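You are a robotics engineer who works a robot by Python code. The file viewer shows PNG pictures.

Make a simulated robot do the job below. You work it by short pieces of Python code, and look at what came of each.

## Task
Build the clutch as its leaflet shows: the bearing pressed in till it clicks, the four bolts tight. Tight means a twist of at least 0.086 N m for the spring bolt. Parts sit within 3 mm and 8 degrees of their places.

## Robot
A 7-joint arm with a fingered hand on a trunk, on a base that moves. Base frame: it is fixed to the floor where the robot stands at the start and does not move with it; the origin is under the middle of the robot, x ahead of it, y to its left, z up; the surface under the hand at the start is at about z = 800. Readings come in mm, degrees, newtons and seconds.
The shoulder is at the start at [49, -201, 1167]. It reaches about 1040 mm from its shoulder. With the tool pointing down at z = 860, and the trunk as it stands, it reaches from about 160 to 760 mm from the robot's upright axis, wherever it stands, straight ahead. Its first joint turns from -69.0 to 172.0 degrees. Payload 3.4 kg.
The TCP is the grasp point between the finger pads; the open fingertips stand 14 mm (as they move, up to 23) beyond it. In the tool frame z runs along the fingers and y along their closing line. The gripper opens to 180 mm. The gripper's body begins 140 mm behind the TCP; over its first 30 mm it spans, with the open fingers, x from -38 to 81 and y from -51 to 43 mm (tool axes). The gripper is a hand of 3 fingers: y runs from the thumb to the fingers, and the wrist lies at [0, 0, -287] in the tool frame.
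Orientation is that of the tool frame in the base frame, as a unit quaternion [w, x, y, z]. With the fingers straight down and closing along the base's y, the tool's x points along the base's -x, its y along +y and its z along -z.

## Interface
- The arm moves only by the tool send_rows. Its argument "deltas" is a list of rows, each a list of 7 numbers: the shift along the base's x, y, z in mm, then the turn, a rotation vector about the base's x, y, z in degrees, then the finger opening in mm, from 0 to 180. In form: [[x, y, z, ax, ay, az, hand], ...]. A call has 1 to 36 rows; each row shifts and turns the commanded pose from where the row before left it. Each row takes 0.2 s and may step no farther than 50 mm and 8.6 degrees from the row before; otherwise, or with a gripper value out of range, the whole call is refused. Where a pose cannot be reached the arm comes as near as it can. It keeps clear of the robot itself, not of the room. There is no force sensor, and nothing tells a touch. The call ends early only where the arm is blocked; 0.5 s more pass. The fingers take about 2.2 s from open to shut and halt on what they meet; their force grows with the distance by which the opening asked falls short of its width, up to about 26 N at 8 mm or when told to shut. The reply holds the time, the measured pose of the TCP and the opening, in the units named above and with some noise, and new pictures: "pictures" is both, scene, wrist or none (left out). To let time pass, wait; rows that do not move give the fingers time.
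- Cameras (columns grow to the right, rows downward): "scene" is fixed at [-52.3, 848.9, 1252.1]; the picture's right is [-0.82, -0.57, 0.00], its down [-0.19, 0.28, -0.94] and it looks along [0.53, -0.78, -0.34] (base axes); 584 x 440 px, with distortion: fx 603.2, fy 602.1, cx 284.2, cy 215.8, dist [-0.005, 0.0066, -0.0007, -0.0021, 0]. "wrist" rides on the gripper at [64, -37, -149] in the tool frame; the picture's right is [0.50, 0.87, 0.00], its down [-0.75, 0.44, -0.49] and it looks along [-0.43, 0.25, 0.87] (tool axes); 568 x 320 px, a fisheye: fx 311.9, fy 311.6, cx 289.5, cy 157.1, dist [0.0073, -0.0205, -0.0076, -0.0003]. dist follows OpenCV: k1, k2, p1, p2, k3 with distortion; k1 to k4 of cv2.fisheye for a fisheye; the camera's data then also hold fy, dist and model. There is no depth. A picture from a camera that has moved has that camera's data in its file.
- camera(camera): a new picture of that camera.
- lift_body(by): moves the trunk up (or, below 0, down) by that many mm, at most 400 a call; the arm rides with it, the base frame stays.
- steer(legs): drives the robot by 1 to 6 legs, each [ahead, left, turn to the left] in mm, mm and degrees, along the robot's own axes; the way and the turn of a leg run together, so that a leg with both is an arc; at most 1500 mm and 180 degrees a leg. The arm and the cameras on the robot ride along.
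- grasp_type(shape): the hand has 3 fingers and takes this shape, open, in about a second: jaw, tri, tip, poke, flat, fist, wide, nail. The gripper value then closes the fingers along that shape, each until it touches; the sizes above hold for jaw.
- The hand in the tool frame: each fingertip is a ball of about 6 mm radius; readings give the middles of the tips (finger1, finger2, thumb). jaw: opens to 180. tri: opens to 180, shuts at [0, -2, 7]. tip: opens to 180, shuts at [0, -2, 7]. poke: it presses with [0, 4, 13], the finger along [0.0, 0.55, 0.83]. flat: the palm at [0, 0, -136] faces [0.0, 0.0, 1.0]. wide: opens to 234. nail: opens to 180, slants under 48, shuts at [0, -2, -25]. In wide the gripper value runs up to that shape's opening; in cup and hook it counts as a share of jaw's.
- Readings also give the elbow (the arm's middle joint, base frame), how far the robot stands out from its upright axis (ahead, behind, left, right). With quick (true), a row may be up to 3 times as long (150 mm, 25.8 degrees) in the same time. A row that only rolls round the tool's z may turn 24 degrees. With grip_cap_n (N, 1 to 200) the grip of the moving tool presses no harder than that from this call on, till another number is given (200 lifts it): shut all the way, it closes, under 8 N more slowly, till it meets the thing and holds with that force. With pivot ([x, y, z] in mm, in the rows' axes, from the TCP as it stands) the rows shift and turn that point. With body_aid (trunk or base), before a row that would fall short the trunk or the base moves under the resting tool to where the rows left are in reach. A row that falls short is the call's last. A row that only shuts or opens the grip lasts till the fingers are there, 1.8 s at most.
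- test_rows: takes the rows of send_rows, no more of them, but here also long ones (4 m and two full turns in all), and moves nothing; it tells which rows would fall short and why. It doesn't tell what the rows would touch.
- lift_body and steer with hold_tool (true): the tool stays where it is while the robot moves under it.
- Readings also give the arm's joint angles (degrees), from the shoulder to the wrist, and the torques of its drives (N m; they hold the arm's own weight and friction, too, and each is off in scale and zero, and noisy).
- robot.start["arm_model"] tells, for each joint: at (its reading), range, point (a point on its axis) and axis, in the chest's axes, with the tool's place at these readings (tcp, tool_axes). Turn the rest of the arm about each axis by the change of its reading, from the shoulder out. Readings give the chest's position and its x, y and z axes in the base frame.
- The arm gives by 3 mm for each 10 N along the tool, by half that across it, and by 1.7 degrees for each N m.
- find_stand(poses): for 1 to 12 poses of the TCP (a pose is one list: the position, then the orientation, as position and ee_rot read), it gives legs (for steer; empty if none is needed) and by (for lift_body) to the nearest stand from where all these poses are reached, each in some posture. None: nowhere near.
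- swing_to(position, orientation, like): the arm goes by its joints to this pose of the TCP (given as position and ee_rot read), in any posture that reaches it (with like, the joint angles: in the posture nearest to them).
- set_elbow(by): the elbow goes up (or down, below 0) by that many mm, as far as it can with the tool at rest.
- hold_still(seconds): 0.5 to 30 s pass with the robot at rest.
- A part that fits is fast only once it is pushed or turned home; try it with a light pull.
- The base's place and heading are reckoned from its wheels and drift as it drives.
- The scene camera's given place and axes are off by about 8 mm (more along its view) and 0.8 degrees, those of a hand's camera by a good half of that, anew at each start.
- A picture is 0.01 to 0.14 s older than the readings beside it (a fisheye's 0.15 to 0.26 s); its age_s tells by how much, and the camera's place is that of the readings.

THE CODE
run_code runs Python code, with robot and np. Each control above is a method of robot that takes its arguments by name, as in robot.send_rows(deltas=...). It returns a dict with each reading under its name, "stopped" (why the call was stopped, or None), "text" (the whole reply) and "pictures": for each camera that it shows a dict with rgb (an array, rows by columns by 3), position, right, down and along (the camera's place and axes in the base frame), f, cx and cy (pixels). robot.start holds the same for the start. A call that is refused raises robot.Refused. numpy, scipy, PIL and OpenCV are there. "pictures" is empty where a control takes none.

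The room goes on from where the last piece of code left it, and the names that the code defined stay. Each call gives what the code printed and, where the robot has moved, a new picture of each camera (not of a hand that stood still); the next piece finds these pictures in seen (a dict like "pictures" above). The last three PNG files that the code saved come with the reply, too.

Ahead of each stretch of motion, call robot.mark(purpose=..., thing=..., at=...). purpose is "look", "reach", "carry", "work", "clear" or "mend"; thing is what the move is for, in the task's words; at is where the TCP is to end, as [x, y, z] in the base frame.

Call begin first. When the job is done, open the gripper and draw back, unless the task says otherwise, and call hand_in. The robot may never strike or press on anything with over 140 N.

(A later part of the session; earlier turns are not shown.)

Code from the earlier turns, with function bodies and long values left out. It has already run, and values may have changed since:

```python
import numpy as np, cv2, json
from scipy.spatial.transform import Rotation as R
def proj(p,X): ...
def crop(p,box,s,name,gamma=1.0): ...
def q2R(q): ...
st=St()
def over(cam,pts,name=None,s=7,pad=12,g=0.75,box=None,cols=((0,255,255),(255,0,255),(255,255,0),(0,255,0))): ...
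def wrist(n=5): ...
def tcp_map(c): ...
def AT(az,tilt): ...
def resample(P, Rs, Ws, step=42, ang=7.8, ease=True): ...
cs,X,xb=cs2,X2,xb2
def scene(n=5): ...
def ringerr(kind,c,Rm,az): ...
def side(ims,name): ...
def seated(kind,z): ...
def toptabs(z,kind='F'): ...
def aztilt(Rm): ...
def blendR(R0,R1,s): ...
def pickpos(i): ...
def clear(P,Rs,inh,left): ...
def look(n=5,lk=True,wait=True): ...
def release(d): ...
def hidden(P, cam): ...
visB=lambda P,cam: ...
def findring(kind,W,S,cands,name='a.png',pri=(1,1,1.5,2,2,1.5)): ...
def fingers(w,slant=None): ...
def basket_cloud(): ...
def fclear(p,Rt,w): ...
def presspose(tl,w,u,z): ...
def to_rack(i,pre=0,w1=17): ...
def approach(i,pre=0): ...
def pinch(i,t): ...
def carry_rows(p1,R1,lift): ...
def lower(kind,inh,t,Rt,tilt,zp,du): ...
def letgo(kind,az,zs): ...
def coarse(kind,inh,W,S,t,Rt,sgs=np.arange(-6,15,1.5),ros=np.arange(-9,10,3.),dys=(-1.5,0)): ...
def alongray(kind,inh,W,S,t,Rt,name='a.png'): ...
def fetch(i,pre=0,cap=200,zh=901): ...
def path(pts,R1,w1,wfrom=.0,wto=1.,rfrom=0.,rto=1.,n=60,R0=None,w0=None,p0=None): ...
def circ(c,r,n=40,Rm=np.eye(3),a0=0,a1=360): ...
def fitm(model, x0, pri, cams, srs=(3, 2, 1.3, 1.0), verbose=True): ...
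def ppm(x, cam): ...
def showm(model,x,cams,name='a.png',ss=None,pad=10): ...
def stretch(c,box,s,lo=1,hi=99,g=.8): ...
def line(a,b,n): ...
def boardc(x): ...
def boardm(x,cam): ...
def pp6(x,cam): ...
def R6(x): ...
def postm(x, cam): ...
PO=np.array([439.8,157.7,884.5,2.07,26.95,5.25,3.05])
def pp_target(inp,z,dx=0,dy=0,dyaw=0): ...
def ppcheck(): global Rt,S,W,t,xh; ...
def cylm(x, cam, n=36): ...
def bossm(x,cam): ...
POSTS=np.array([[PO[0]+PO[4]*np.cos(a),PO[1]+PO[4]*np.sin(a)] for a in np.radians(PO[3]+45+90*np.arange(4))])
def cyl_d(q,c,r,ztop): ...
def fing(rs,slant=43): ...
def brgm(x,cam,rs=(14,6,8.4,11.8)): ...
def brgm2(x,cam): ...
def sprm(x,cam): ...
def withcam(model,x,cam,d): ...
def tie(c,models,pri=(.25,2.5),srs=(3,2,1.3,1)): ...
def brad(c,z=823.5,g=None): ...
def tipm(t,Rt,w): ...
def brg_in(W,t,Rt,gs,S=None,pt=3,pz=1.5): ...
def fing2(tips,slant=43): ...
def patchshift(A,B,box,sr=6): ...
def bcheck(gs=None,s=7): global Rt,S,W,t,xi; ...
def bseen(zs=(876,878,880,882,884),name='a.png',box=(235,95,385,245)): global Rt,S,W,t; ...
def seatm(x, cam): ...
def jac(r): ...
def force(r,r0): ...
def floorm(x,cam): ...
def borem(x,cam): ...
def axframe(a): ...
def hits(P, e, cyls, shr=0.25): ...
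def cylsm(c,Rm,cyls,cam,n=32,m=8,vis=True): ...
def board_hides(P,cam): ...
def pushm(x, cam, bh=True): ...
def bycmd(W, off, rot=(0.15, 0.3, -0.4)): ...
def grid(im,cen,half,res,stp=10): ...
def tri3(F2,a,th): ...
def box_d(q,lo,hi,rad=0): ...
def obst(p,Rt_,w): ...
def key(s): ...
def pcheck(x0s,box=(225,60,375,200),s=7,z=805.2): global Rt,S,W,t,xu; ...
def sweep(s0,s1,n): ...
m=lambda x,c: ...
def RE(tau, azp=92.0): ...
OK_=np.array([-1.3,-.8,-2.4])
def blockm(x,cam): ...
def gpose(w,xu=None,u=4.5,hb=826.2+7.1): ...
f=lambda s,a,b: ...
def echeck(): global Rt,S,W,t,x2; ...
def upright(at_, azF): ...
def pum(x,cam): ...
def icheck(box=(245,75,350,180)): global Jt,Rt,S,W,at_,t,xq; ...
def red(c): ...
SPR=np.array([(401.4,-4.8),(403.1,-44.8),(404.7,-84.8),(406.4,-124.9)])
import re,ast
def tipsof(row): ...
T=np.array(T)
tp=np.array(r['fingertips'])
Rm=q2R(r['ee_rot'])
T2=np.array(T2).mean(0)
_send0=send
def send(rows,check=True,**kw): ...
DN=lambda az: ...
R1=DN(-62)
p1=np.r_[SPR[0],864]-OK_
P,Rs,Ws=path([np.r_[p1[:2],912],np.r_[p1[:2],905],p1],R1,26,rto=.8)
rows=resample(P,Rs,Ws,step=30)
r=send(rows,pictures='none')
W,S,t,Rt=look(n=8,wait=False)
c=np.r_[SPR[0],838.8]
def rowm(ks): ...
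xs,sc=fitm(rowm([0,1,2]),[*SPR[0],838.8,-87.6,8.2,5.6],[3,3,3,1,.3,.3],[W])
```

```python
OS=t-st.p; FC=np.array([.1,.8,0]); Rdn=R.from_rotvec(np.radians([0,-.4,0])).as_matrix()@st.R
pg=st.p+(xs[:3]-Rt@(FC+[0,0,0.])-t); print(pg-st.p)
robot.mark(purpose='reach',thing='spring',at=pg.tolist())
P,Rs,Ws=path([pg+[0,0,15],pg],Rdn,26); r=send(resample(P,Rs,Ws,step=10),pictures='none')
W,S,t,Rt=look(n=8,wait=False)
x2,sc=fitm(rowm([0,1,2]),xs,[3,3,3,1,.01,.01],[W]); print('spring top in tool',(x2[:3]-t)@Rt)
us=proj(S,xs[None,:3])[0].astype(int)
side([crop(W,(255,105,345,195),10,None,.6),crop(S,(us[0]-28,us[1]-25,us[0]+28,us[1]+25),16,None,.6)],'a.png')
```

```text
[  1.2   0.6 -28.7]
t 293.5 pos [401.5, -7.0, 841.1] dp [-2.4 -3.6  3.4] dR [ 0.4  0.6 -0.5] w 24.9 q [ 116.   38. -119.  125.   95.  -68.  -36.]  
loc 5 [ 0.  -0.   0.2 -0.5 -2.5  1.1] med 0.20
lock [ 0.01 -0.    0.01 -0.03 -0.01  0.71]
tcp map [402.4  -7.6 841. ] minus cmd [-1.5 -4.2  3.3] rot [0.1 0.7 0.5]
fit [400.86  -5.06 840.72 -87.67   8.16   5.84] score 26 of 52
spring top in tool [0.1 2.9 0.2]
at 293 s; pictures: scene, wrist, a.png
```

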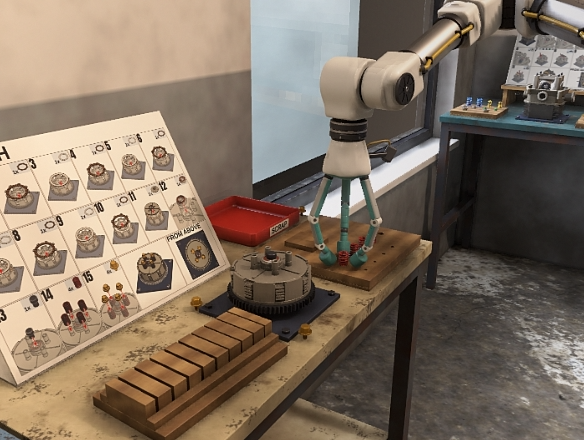

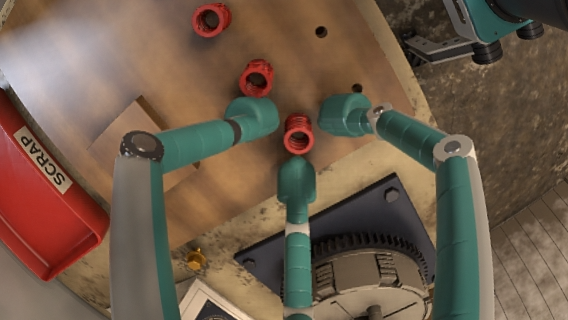

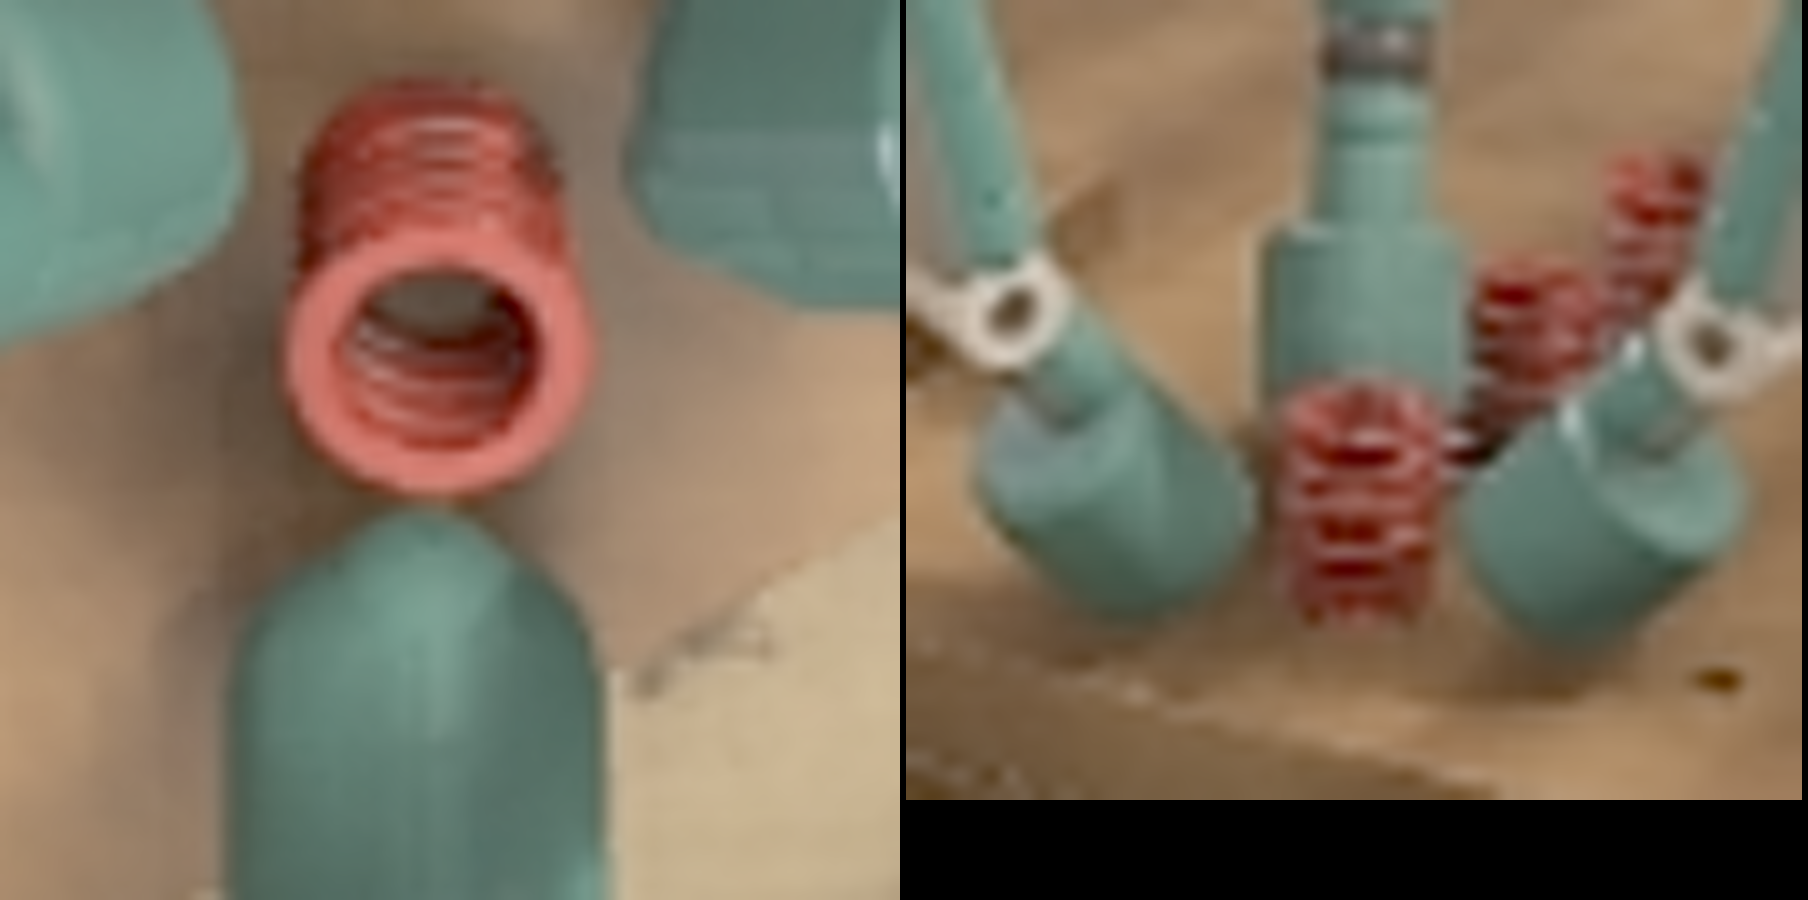

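```python
r=send([[0,0,0,0,0,0,0],[0,0,0,0,0,0,0]],grip_cap_n=5,pictures='none'); print(r['fingertips'])
assert 10<r['width']<19
def sptool(x0=(0,.8,0,0,0)):
    W=wrist(6); t,Rt=tcp_map(W)
    def m(x,cam):
        a=Rt@R.from_rotvec(np.radians([x[3],x[4],0])).as_matrix(); o=[circ([0,0,0],r_,28) for r_ in(8.16,5.84)]+[circ([0,0,22.5],8.16,28)]
        P=np.vstack([p for p,_ in o]); T=np.vstack([q for _,q in o]); v=np.r_[np.ones(56),(o[2][0]@np.array([.866,-.5,0])>5)*1.]
        return P@a.T+t+Rt@x[:3],T@a.T,v
    x,sc=fitm(m,x0,[2,2,.6,4,4],[W]); return x,over(W,[m(x,W)[0][m(x,W)[2]>0]],s=10,g=.6,pad=22)
x,im0=sptool()
OB=OS+[.6,.5,1.]
ph=np.r_[POSTS[3],884.5+23+6]-OB-st.R@FC
robot.mark(purpose='carry',thing='spring',at=(ph-[0,0,25]).tolist())
P,Rs,Ws=path([st.p+[0,0,70],np.r_[430,40,935],np.r_[ph[:2],945],ph],st.R,0); r=send(resample(P,Rs,Ws,step=22),pictures='none'); print(r['fingertips'])
W,S,t,Rt=look(n=8); x1,im1=sptool(x)
us=proj(S,np.r_[POSTS[3],884.5][None])[0].astype(int)
side([im0,im1,crop(S,(us[0]-28,us[1]-35,us[0]+28,us[1]+20),14,None,.6)],'a.png')
```

```text
t 294.9 pos [401.5, -7.2, 841.0] dp [-2.4 -3.8  3.3] dR [ 0.4  0.6 -0.5] w 11.3 q [ 116.   38. -119.  125.   94.  -68.  -36.]  
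[[11.0, 6.7, 8.1], [-12.0, 7.4, 6.6], [0.0, -11.7, 6.8]]
fit [ 0.09  0.17  0.02 -2.27  0.89] score 14 of 25
t 297.5 pos [460.4, 136.9, 913.5] dp [-0.8 -3.6  2.2] dR [ 0.2  0.7 -0.3] w 12.8 q [ 118.   17. -109.  104.  108.  -74.  -37.]  
[[10.6, 7.1, 6.4], [-11.8, 5.4, 6.7], [0.0, -11.7, 6.8]]
t 298.0 pos [460.3, 136.8, 913.4] dp [-0.9 -3.7  2.1] dR [ 0.3  0.7 -0.5] w 12.8 q [ 118.   17. -109.  104.  108.  -73.  -37.]  
loc 47 [ 0.1 -0.1  0.1 -0.8 -1.9  0.1] med 0.08
lock [-0.   -0.01 -0.01  0.14 -0.08 -0.75]
tcp map [460.6 137.8 909.6] minus cmd [-0.6 -2.7 -1.6] rot [ 0.3  0.7 -0.3]
fit [  0.09   0.02   0.04 -14.46   9.56] score 17 of 25
at 298 s; pictures: scene, wrist, a.png
```

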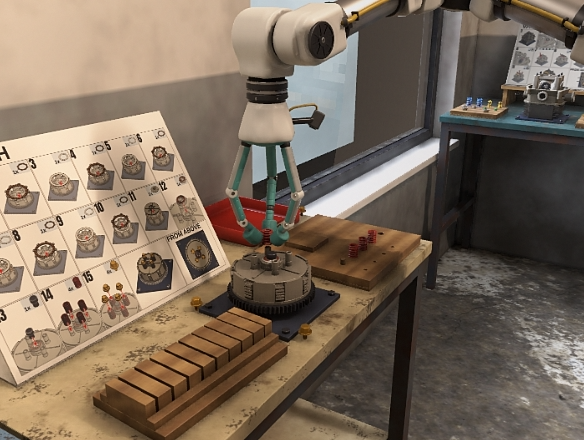

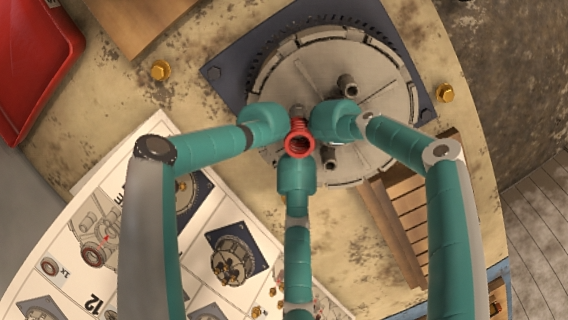

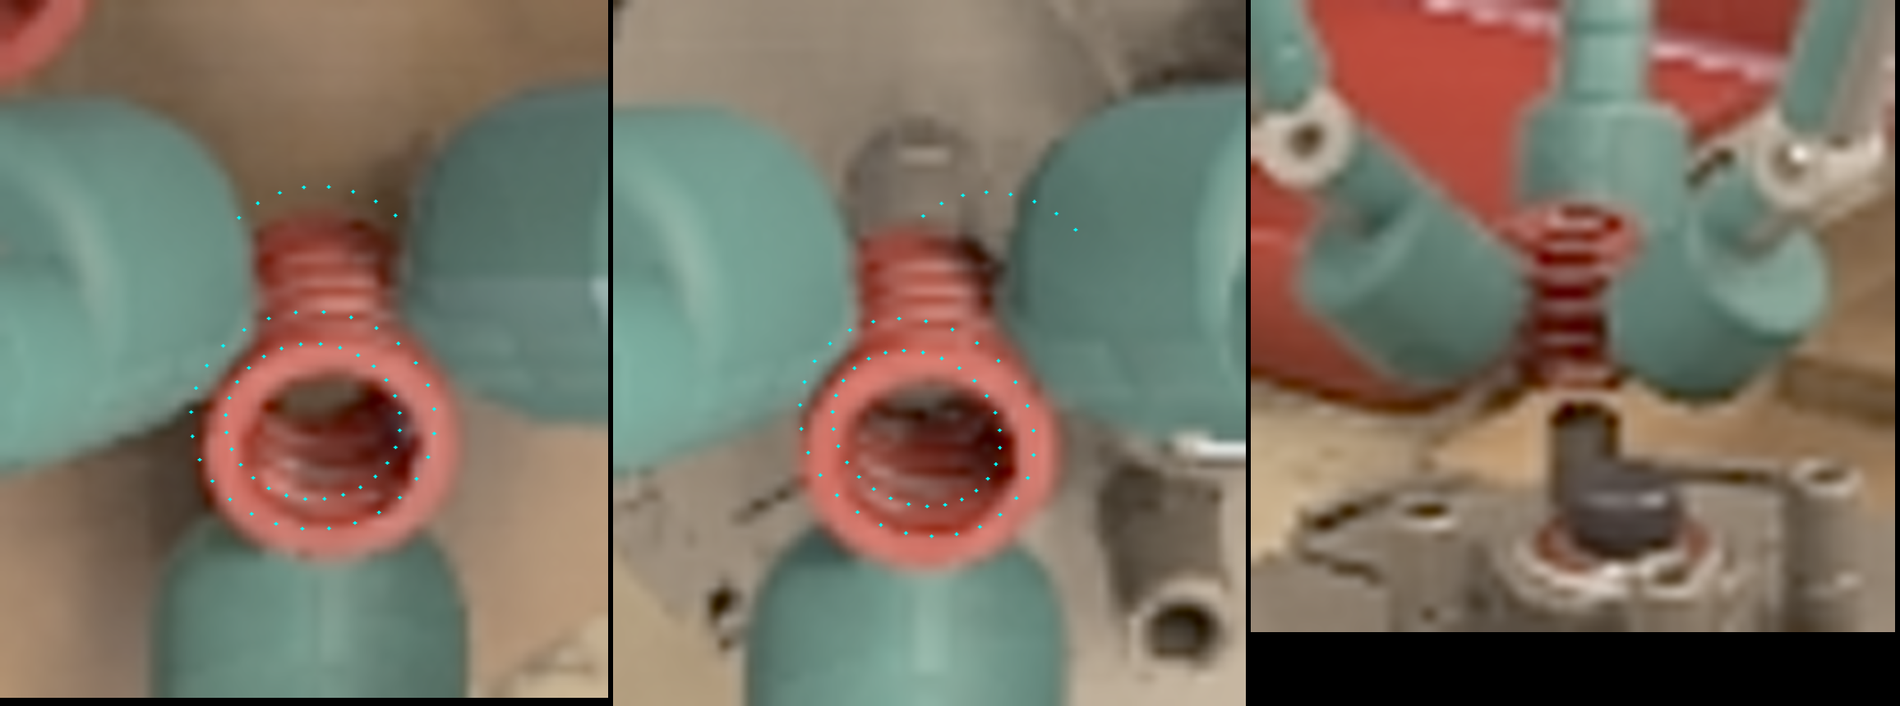

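```python
SL_=22.3
def spm(x,cam):
    # top centre, tilt about x,y
    a=R.from_rotvec(np.radians([x[3],x[4],0])).as_matrix(); e=(cam['position']-x[:3])@a; eh=np.r_[e[:2]/np.linalg.norm(e[:2]),0]; far=np.linalg.norm(e)>500
    o=[circ([0,0,0],r_,32) for r_ in(8.16,5.84)]+[circ([0,0,-SL_],8.16,48)]
    v=[np.ones(32),np.ones(32)*(0.3 if far else 1),(o[2][0]@eh>(3 if far else 7))*1.]
    if not far: v[0]=(o[0][0]@eh<3)*1.
    return np.vstack([p for p,_ in o])@a.T+x[:3],np.vstack([q for _,q in o])@a.T,np.concatenate(v)
def redcam(c):
    a=c['rgb'].astype(np.float32); d=np.clip(128+200*(a[...,0]-a[...,1])/(a[...,0]+a[...,1]+10),0,255); return dict(c,rgb=np.dstack([d,d,d]))
def spfit(W,S,x0,pri=(2,2,2,5,5),tries=((0,0),(1.2,0),(-1.2,0),(0,1.2),(0,-1.2))):
    return max((fitm(spm,np.array(x0)+[dx,dy,0,0,0],pri,[W,S],srs=(2.5,1.6,1.2,1),verbose=False) for dx,dy in tries),key=lambda o:o[1])
def spshow(x,k,name='a.png'):
    pc=np.r_[POSTS[k],884.5]; side([over(c,[spm(x,c)[0][spm(x,c)[2]>0],circ(pc,5.1,20)[0],circ(pc-[0,0,20.5],5.1,20)[0]],s=s_,g=.6,pad=pd) for c,s_,pd in((W,14,12),(S,20,8))],name)
top0=t+Rt@np.array([-.7,1.2,-2.])
xx,sc=spfit(W,S,np.r_[top0,0,0]); a=R.from_rotvec(np.radians([xx[3],xx[4],0])).as_matrix()[:,2]
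print(np.round(xx,2),sc,'in tool',(xx[:3]-t)@Rt,'bottom off post',xx[:3]-a*SL_-np.r_[POSTS[3],884.5])
spshow(xx,3)
xp,sc=fitm(postm,PO,[1,1,1,1,.01,.01,.01],[W],srs=(1.6,1.2,1)); xp,sc=fitm(postm,PO,[1,1,1,1,.01,.01,.01],[W,S],srs=(1.6,1.2,1))
```

```text
[460.1 138.7 912.8   1.6  -1.3] 48.56935661514646 in tool [-0.   1.  -3.2] bottom off post [1.1 0.  6.1]
fit [439.48 157.29 884.54   1.95  26.95   5.25   3.05] score 44 of 72
fit [439.5  157.36 884.4    1.93  26.95   5.25   3.05] score 99 of 193
at 298 s; pictures: a.png
```

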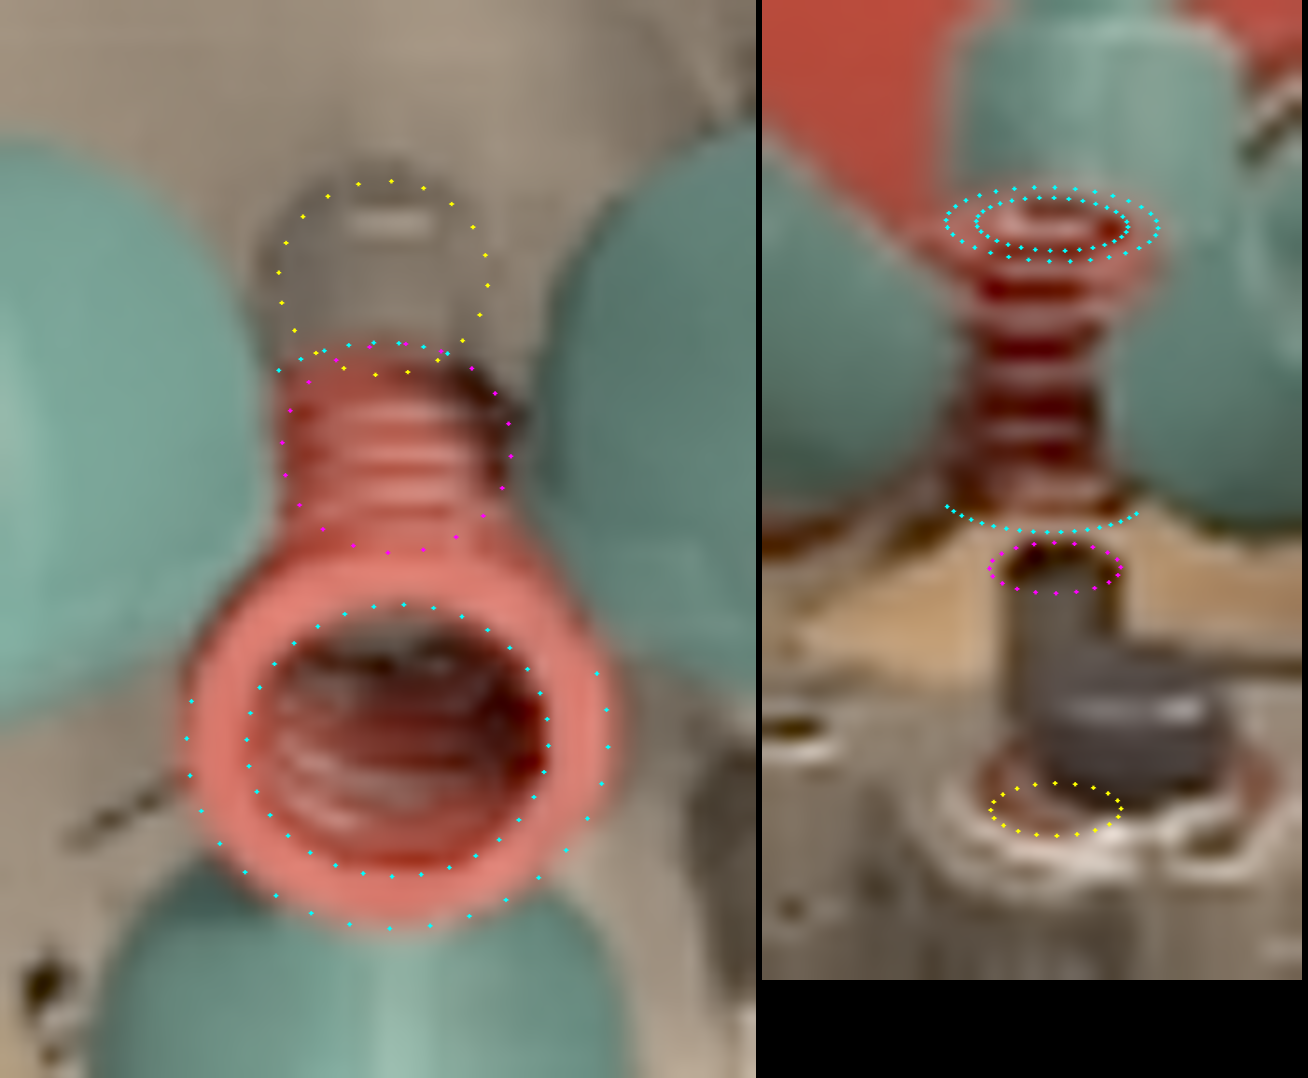

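```python
POSTS=np.array([[439.6+26.95*np.cos(np.radians(1.97+45+90*k)),157.45+26.95*np.sin(np.radians(1.97+45+90*k))] for k in range(4)]); print(POSTS)
xt=(xx[:3]-t)@Rt; r0=st.last
r=send([[-1.2,-.1,-3,0,0,0,0],[0,0,-3,0,0,0,0],[0,0,-2.5,0,0,0,0],[0,0,-2,0,0,0,0]],pictures='none'); force(r,r0)
def spcheck(k):
    global W,S,t,Rt,xx
    W,S,t,Rt=look(n=8,wait=False); x0=np.r_[t+Rt@xt,0,0]; xx,sc=spfit(W,S,x0,pri=(1.5,1.5,1.5,3,3)); a=R.from_rotvec(np.radians([xx[3],xx[4],0])).as_matrix()[:,2]
    print('fit',np.round(xx,2).tolist(),round(sc),'in tool',np.round((xx[:3]-t)@Rt,2).tolist(),'top off',np.round(xx[:2]-POSTS[k],2).tolist(),'bottom off post',np.round(xx[:3]-a*SL_-np.r_[POSTS[k],884.5],2).tolist()); spshow(xx,k)
spcheck(3)
```

```text
[[458.  177.2]
 [419.9 175.8]
 [421.2 137.7]
 [459.3 139.1]]
t 299.2 pos [459.1, 137.5, 903.1] dp [-0.9 -2.9  2.3] dR [ 0.3  0.7 -0.5] w 12.9 q [ 117.   17. -110.  104.  107.  -73.  -37.]  
force on the work [ 0.1  0.8 -1.3] d torque [-0.36, -1.08, -0.35, 0.25, -0.08, 0.11, -0.06]
loc 41 [ 0.2  0.   0.2 -0.5 -3.2  0.5] med 0.08
lock [ 0.   -0.01 -0.01  0.09 -0.11 -0.79]
tcp map [458.9 137.9 900.6] minus cmd [-1.  -2.5 -0.2] rot [ 0.3  0.7 -0.3]
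fit [458.57, 139.01, 903.46, 1.72, -1.18] 52 in tool [-0.17, 1.18, -2.85] top off [-0.74, -0.05] bottom off post [-0.27, 0.62, -3.33]
at 299 s; pictures: scene, wrist, a.png
```

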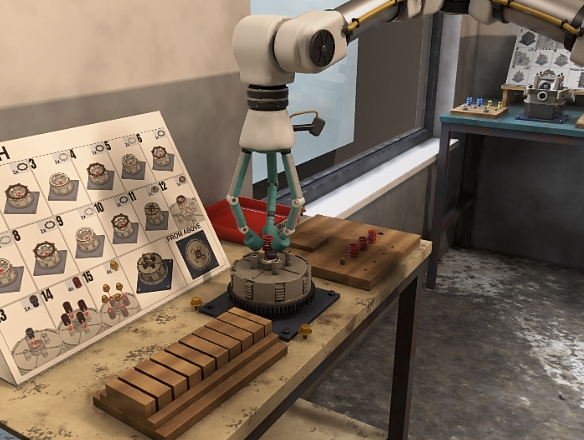

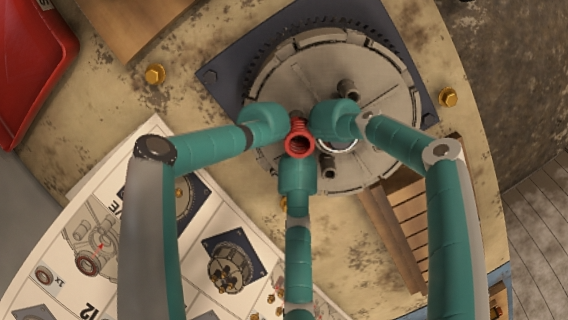

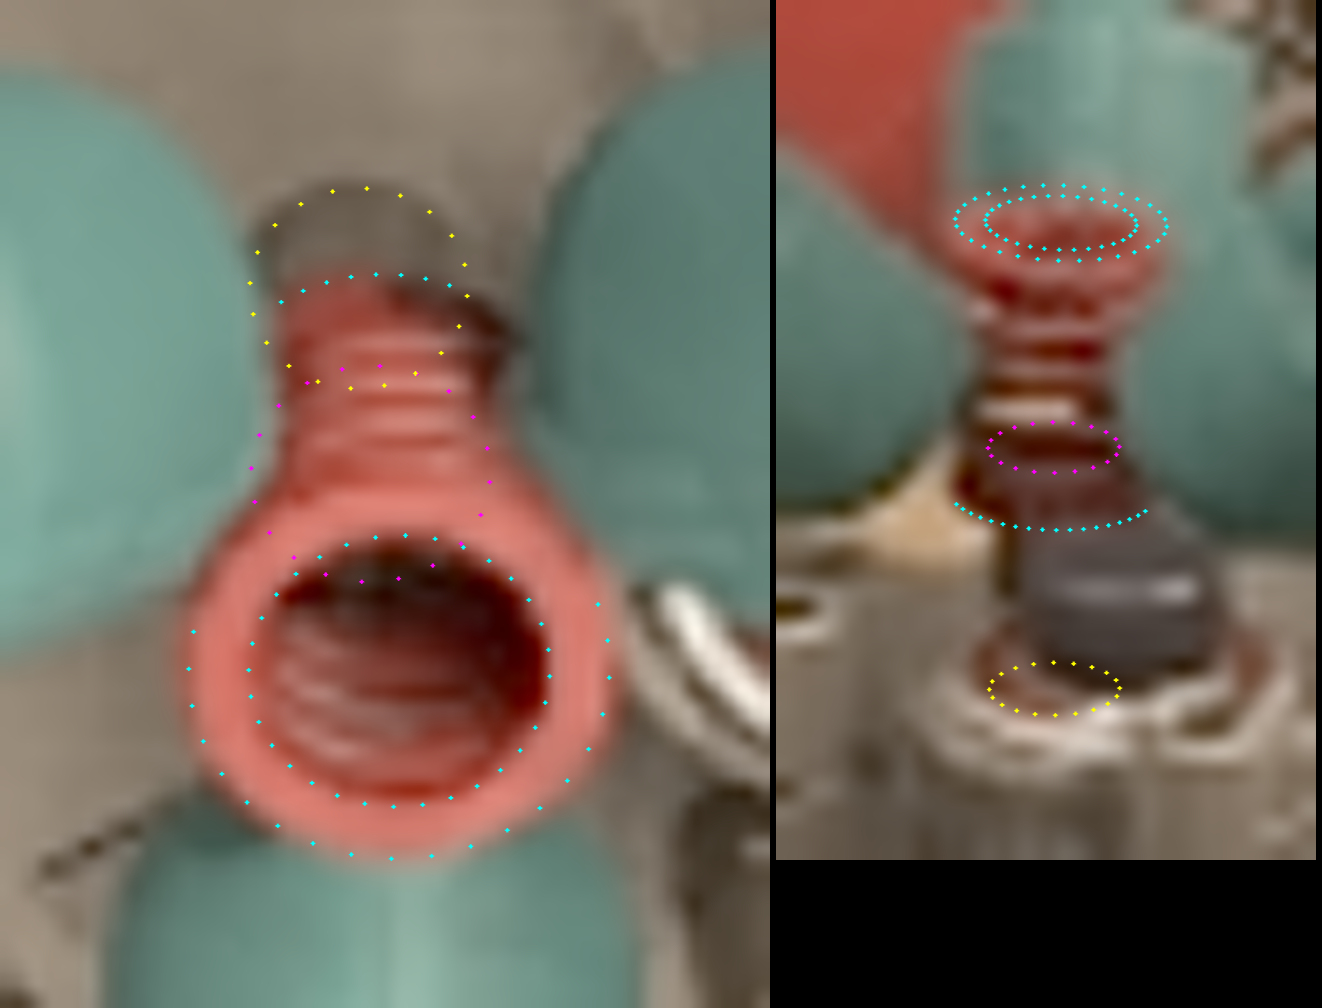

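```python
OB=t-st.p; r0=st.last
r=send([[.2,-.2,-4,0,0,0,0],[.2,-.1,-4,0,0,0,0],[0,0,-3,0,0,0,0]],pictures='none'); F=force(r,r0); assert F[2]>-6
robot.mark(purpose='clear',thing='spring',at=(st.p+[0,0,35]).tolist())
r=send([[0,0,0,0,0,0,20],[0,0,4,0,0,0,20],[0,0,12,0,0,0,24],[0,0,19,0,0,0,26]],pictures='none')
W,S,t,Rt=look(n=6,wait=False); k=3
xx,sc=max((spfit(W,S,np.r_[POSTS[k],z,0,0],pri=(1,1,2,2,2),tries=((0,0),)) for z in(885,887,889)),key=lambda o:o[1]); print(np.round(xx,2),sc); spshow(xx,k)
```

```text
t 300.1 pos [458.5, 136.7, 893.5] dp [-1.9 -3.4  3.7] dR [ 0.3  0.7 -0.5] w 12.9 q [ 116.   17. -110.  104.  106.  -72.  -36.]  
force on the work [ 0.6 -0.3  0.2] d torque [0.08, 0.49, 0.13, -0.67, -0.04, -0.06, 0.04]
t 302.3 pos [459.5, 137.0, 928.2] dp [-0.9 -3.1  3.4] dR [ 0.3  0.6 -0.5] w 25.4 q [ 118.   17. -108.  104.  109.  -75.  -38.]  
loc 48 [-0.  -0.  -0.  -0.4 -2.3 -1.6] med 0.07
lock [-0.02 -0.01  0.01  0.21 -0.06 -0.44]
tcp map [459.8 138.  923.5] minus cmd [-0.6 -2.1 -1.3] rot [ 0.3  0.6 -0.4]
[458.7 137.8 887.9   1.6  -0.1] 59.49716417941731
at 302 s; pictures: scene, wrist, a.png
```

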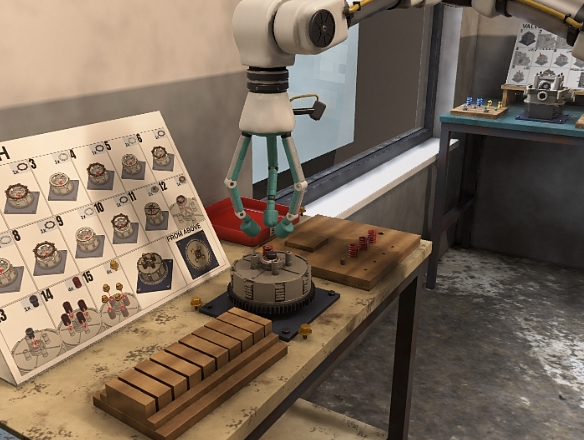

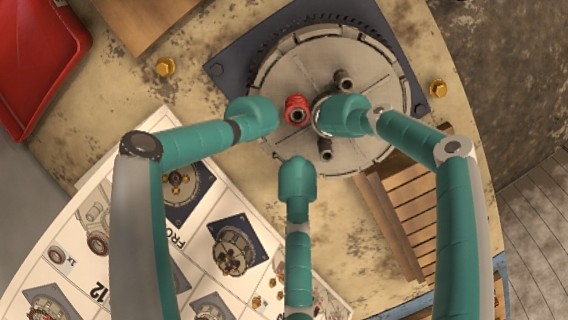

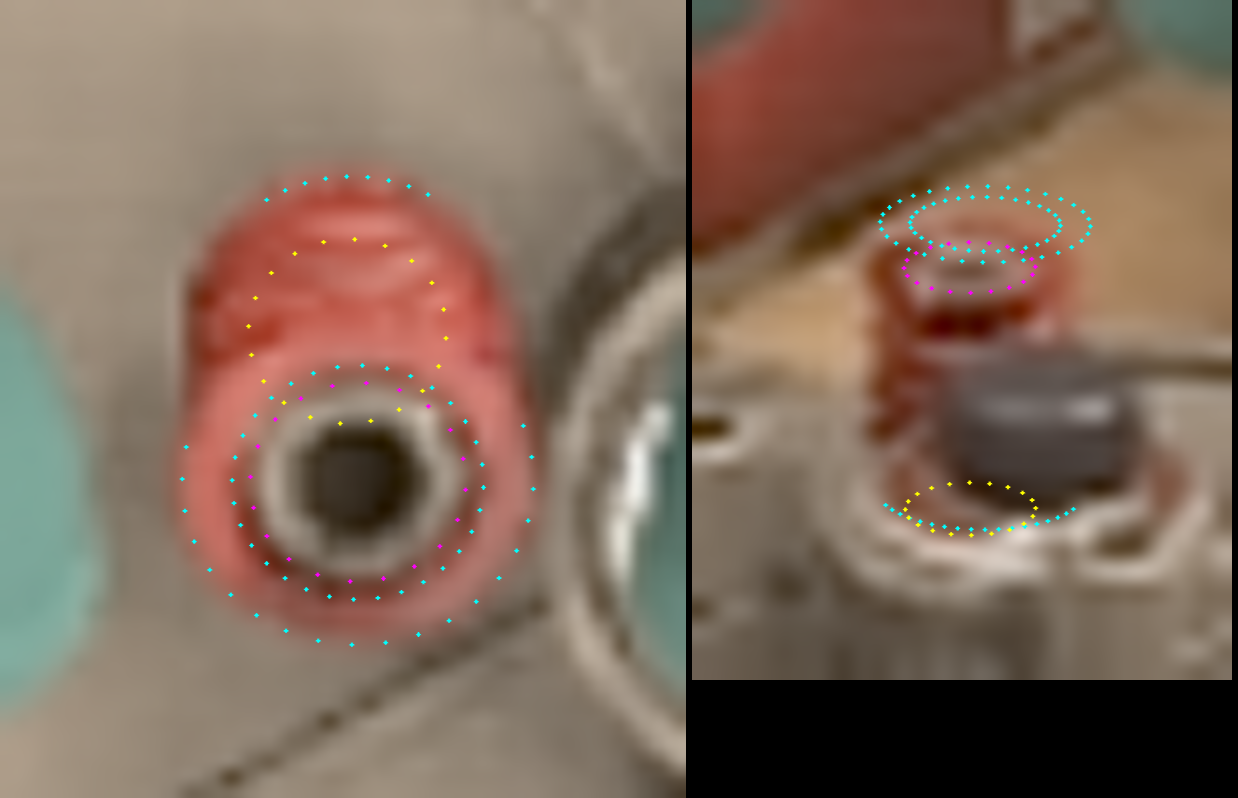

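```python
SPR=np.array([xs[:2]+40*k*np.array([np.cos(np.radians(-87.9)),np.sin(np.radians(-87.9))]) for k in range(4)])
LV=R.from_rotvec(np.radians([-.2,-.6,0])).as_matrix()
DN=lambda az:LV@AT(az,90)
OS=np.array([-1.6,-2.5,0.])
def sp_approach(i,az=-62):
    global W,S,t,Rt,xs2
    p1=np.r_[SPR[i],838.8+26]-OS-DN(az)@FC
    robot.mark(purpose='reach',thing='spring',at=(p1-[0,0,25]).tolist())
    P,Rs,Ws=path([np.r_[st.p[:2]*.6+p1[:2]*.4,935],np.r_[p1[:2],925],p1],DN(az),26); send(resample(P,Rs,Ws,step=30),pictures='none')
    W=bycmd(wrist(8),OS,rot=(.25,.65,-.4)); t,Rt=tcp_map(W); ks=list(range(min(3,4-i)))
    xs2,sc=max((fitm(rowm(ks),[*(SPR[i]+d),838.8,-87.9,8.16,5.84],[3,3,3 if len(ks)>1 else .01,1,.01,.01],[W],verbose=False) for d in((0,0),(1.5,0),(-1.5,0),(0,1.5),(0,-1.5))),key=lambda o:o[1])
    print(np.round(xs2,2),round(sc),'spring top in tool',(xs2[:3]-t)@Rt); im=over(W,[rowm(ks)(xs2,W)[0]],s=6,g=.6)
    assert sc>20*len(ks) and np.linalg.norm(xs2[:3]-np.r_[SPR[i],838.8])<4.5
    pg=st.p+(xs2[:3]-Rt@(FC+[0,0,1.])-t); print(pg-st.p)
    P,Rs,Ws=path([pg+[0,0,14],pg],st.R,26); send(resample(P,Rs,Ws,step=10),pictures='none')
    W=wrist(6); S=scene(6); us=proj(S,xs2[None,:3])[0].astype(int)
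    side([im,crop(W,(260,105,340,185),8,None,.6),crop(S,(us[0]-24,us[1]-22,us[0]+24,us[1]+22),14,None,.6)],'a.png')
sp_approach(1)
```

```text
t 304.5 pos [405.2, -46.8, 867.8] dp [ 0.  -3.7  3. ] dR [ 0.2  0.5 -0.3] w 25.4 q [ 120.   44. -119.  126.   97.  -71.  -41.]  
[402.8 -45.4 839.3 -88.3   8.2   5.8] 87 spring top in tool [ 0.5  0.5 25.5]
[ -0.3  -0.4 -24.5]
t 305.9 pos [404.1, -48.0, 842.5] dp [-0.8 -4.5  2.2] dR [ 0.2  0.6 -0.5] w 25.4 q [ 116.   43. -120.  126.   93.  -69.  -40.]
at 306 s; pictures: scene, wrist, a.png
```

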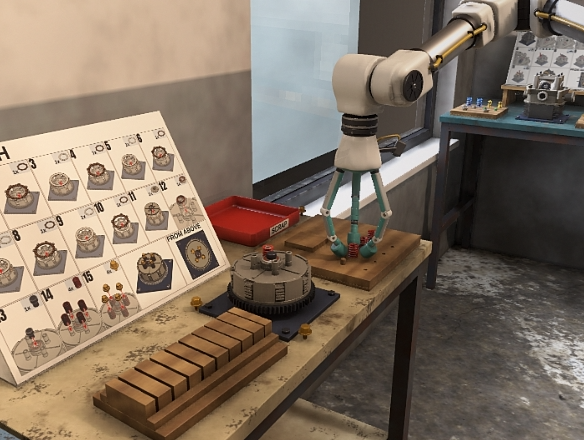

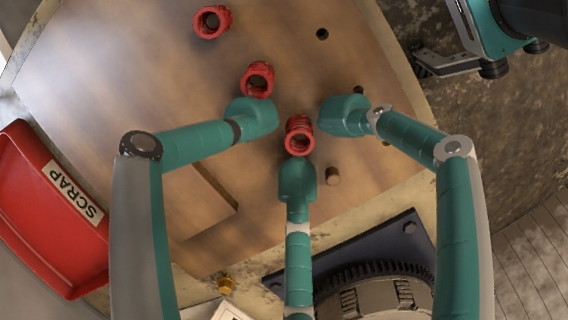

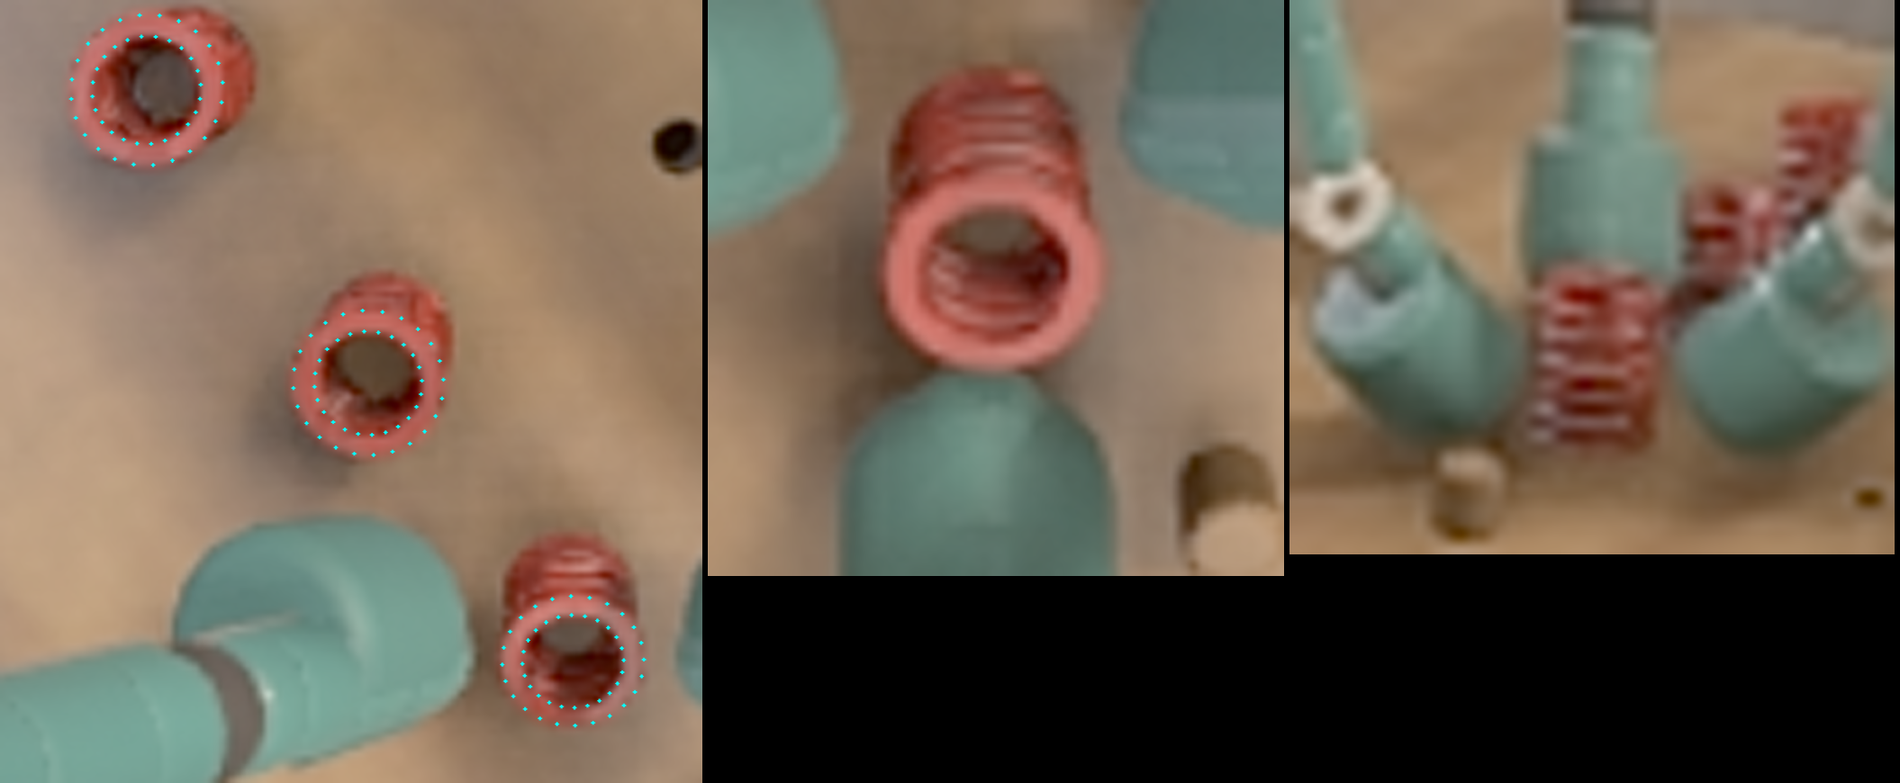

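```python
OB=np.array([-.7,-2.4,-1.])
def catpath(*segs):
    P=[];Rs=[];Ws=[]
    for s_ in segs:
        k=1 if P else 0; P+=list(s_[0][k:]); Rs+=list(s_[1][k:]); Ws+=list(s_[2][k:])
    return P,Rs,Ws
def sp_carry(k,az):
    global xt
    r=send([[0,0,0,0,0,0,0],[0,0,0,0,0,0,0]],grip_cap_n=5,pictures='none'); print(r['fingertips']); assert 10<r['width']<19
    xt=np.array([-.1,1.1,-2.]); R1=DN(az); ph=np.r_[POSTS[k],884.5+SL_+5]-OB-R1@xt
    robot.mark(purpose='carry',thing='spring',at=(ph-[0,0,21]).tolist())
    p1=st.p+[0,0,14]
    P,Rs,Ws=catpath(path([p1],st.R,0,n=10),path([p1+[0,0,60],np.r_[(p1[:2]+ph[:2])/2,938],np.r_[ph[:2],948],ph],R1,0,p0=p1,rto=.85)); r=send(resample(P,Rs,Ws,step=22),pictures='none'); print(r['fingertips'])
    spcheck(k); xt=(xx[:3]-t)@Rt
sp_carry(0,-73)
```

```text
t 307.0 pos [404.4, -47.9, 842.6] dp [-0.5 -4.4  2.3] dR [ 0.2  0.5 -0.5] w 12.7 q [ 116.   44. -120.  126.   93.  -69.  -40.]  
[[12.2, 7.3, 7.9], [-10.1, 6.4, 7.8], [0.1, -11.5, 6.6]]
t 310.4 pos [457.5, 174.9, 914.1] dp [-1.4 -3.6  3.3] dR [ 0.5  0.4 -0.2] w 13.5 q [ 116.   12. -108.  100.  108.  -73.  -24.]  
[[12.2, 7.3, 7.9], [-9.7, 6.0, 7.5], [0.1, -11.5, 6.6]]
loc 52 [-0.   0.   0.1 -1.6 -2.4  0.3] med 0.07
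lock [ 0.   -0.02  0.01 -0.03  0.15 -0.82]
tcp map [457.8 176.7 909.8] minus cmd [-1.2 -1.8 -1. ] rot [ 0.5  0.4 -0.2]
fit [456.24, 176.85, 911.36, 0.89, -0.17] 46 in tool [1.4, 0.61, -1.55] top off [-1.75, -0.3] bottom off post [-1.69, 0.05, 4.57]
at 310 s; pictures: scene, wrist, a.png
```

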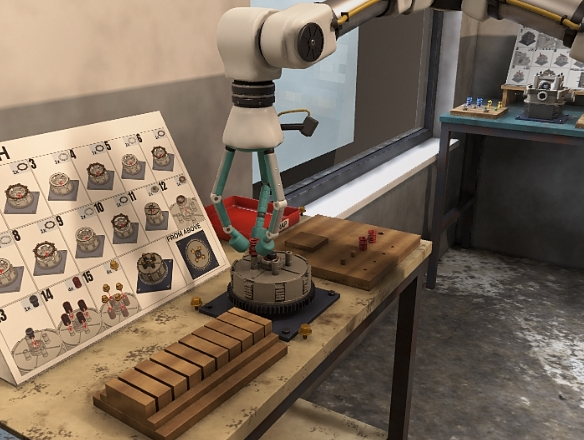

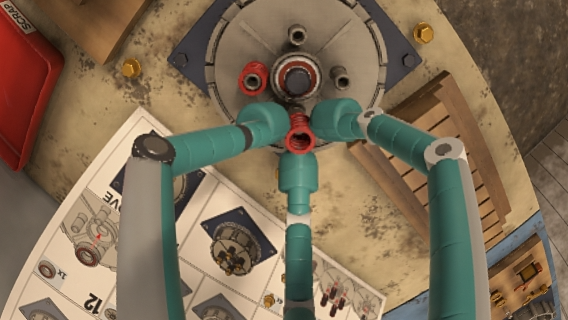

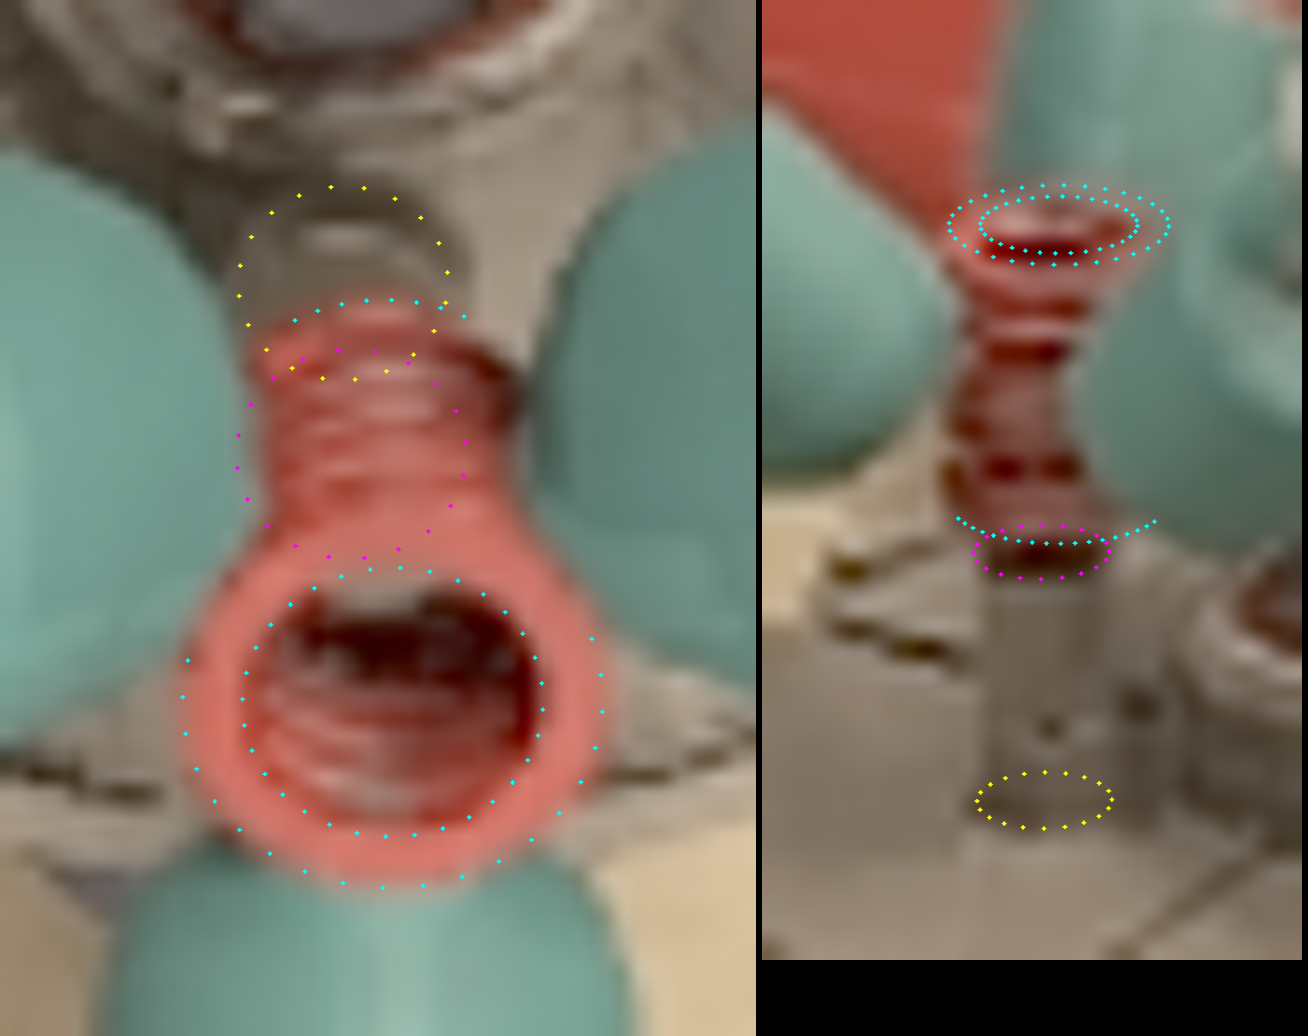

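```python
def sp_insert(k,dxy,gap,more=11.5):
    r0=st.last; d=gap+4.5
    r=send([[*dxy,-(gap-2),0,0,0,0],[0,0,-2.5,0,0,0,0],[0,0,-2,0,0,0,0],[0,0,-2,0,0,0,0]],pictures='none'); F=force(r,r0)
    xt0=xt.copy(); spcheck(k); dz=((xx[:3]-t)@Rt-xt0)[2]; a=R.from_rotvec(np.radians([xx[3],xx[4],0])).as_matrix()[:,2]; b=xx[2]-SL_-884.5
    if F[2]<-3.5 or dz<-1.5 or b>-2.2 or np.hypot(*xx[3:])>5: print('not sure it entered'); return False
    e=np.clip(POSTS[k]-xx[:2],-.8,.8)*.6; r0=st.last
    r=send([[*(e/2),-more*.35,0,0,0,0],[*(e/2),-more*.4,0,0,0,0],[0,0,-more*.25,0,0,0,0]],pictures='none'); F=force(r,r0)
    if F[2]<-6: print('force'); return False
    return True
def sp_release(k):
    global W,S,t,Rt,xx
    robot.mark(purpose='clear',thing='spring',at=(st.p+[0,0,35]).tolist())
    r=send([[0,0,0,0,0,0,20],[0,0,4,0,0,0,20],[0,0,12,0,0,0,24],[0,0,19,0,0,0,26]],pictures='none')
    W,S,t,Rt=look(n=6,wait=False)
    xx,sc=max((spfit(W,S,np.r_[POSTS[k],z,0,0],pri=(1,1,2,2,2),tries=((0,0),)) for z in(885,887,889)),key=lambda o:o[1]); print(np.round(xx,2),sc); spshow(xx,k,'b.png')
if sp_insert(0,(1.3,-.35),4.6): sp_release(0)
```

```text
t 311.7 pos [461.1, 175.1, 906.7] dp [ 0.9 -3.   5. ] dR [ 0.6  0.3 -0.3] w 13.5 q [ 117.   12. -110.  100.  108.  -72.  -24.]  
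force on the work [-0.2  0.4  0.5] d torque [0.66, -0.95, -0.18, -0.27, 0.1, 0.05, 0.0]
loc 49 [ 0.1 -0.1  0.1 -0.2 -1.3 -0.7] med 0.07
lock [-0.   -0.01 -0.    0.03  0.21 -0.85]
tcp map [459.5 176.  900.2] minus cmd [-0.7 -2.1 -1.5] rot [ 0.5  0.3 -0.2]
fit [457.91, 176.01, 902.58, 0.12, 0.39] 44 in tool [1.53, 0.48, -2.42] top off [-0.08, -1.14] bottom off post [-0.23, -1.1, -4.22]
t 312.8 pos [459.9, 175.1, 892.3] dp [-0.4 -3.5  2.1] dR [ 0.5  0.4 -0.2] w 13.6 q [ 116.   12. -110.  101.  107.  -71.  -24.]  
force on the work [-0.2  0.1 -0.4] d torque [-0.69, -0.17, 0.4, -0.05, -0.01, -0.15, -0.01]
t 314.6 pos [460.2, 174.5, 929.5] dp [-0.1 -4.1  4.3] dR [ 0.4  0.7 -0.2] w 24.9 q [ 118.   12. -108.   99.  110.  -74.  -26.]  
loc 57 [ 0.3 -0.4 -0.1 -1.4 -3.9 -2.3] med 0.07
lock [-0.    0.    0.01  0.21  0.03 -0.43]
tcp map [459.7 176.  924. ] minus cmd [-0.6 -2.6 -1.2] rot [ 0.5  0.4 -0.2]
[458.1 176.7 886.8   0.9   4. ] 58.530110170862315
at 315 s; pictures: scene, wrist, a.png, b.png
```

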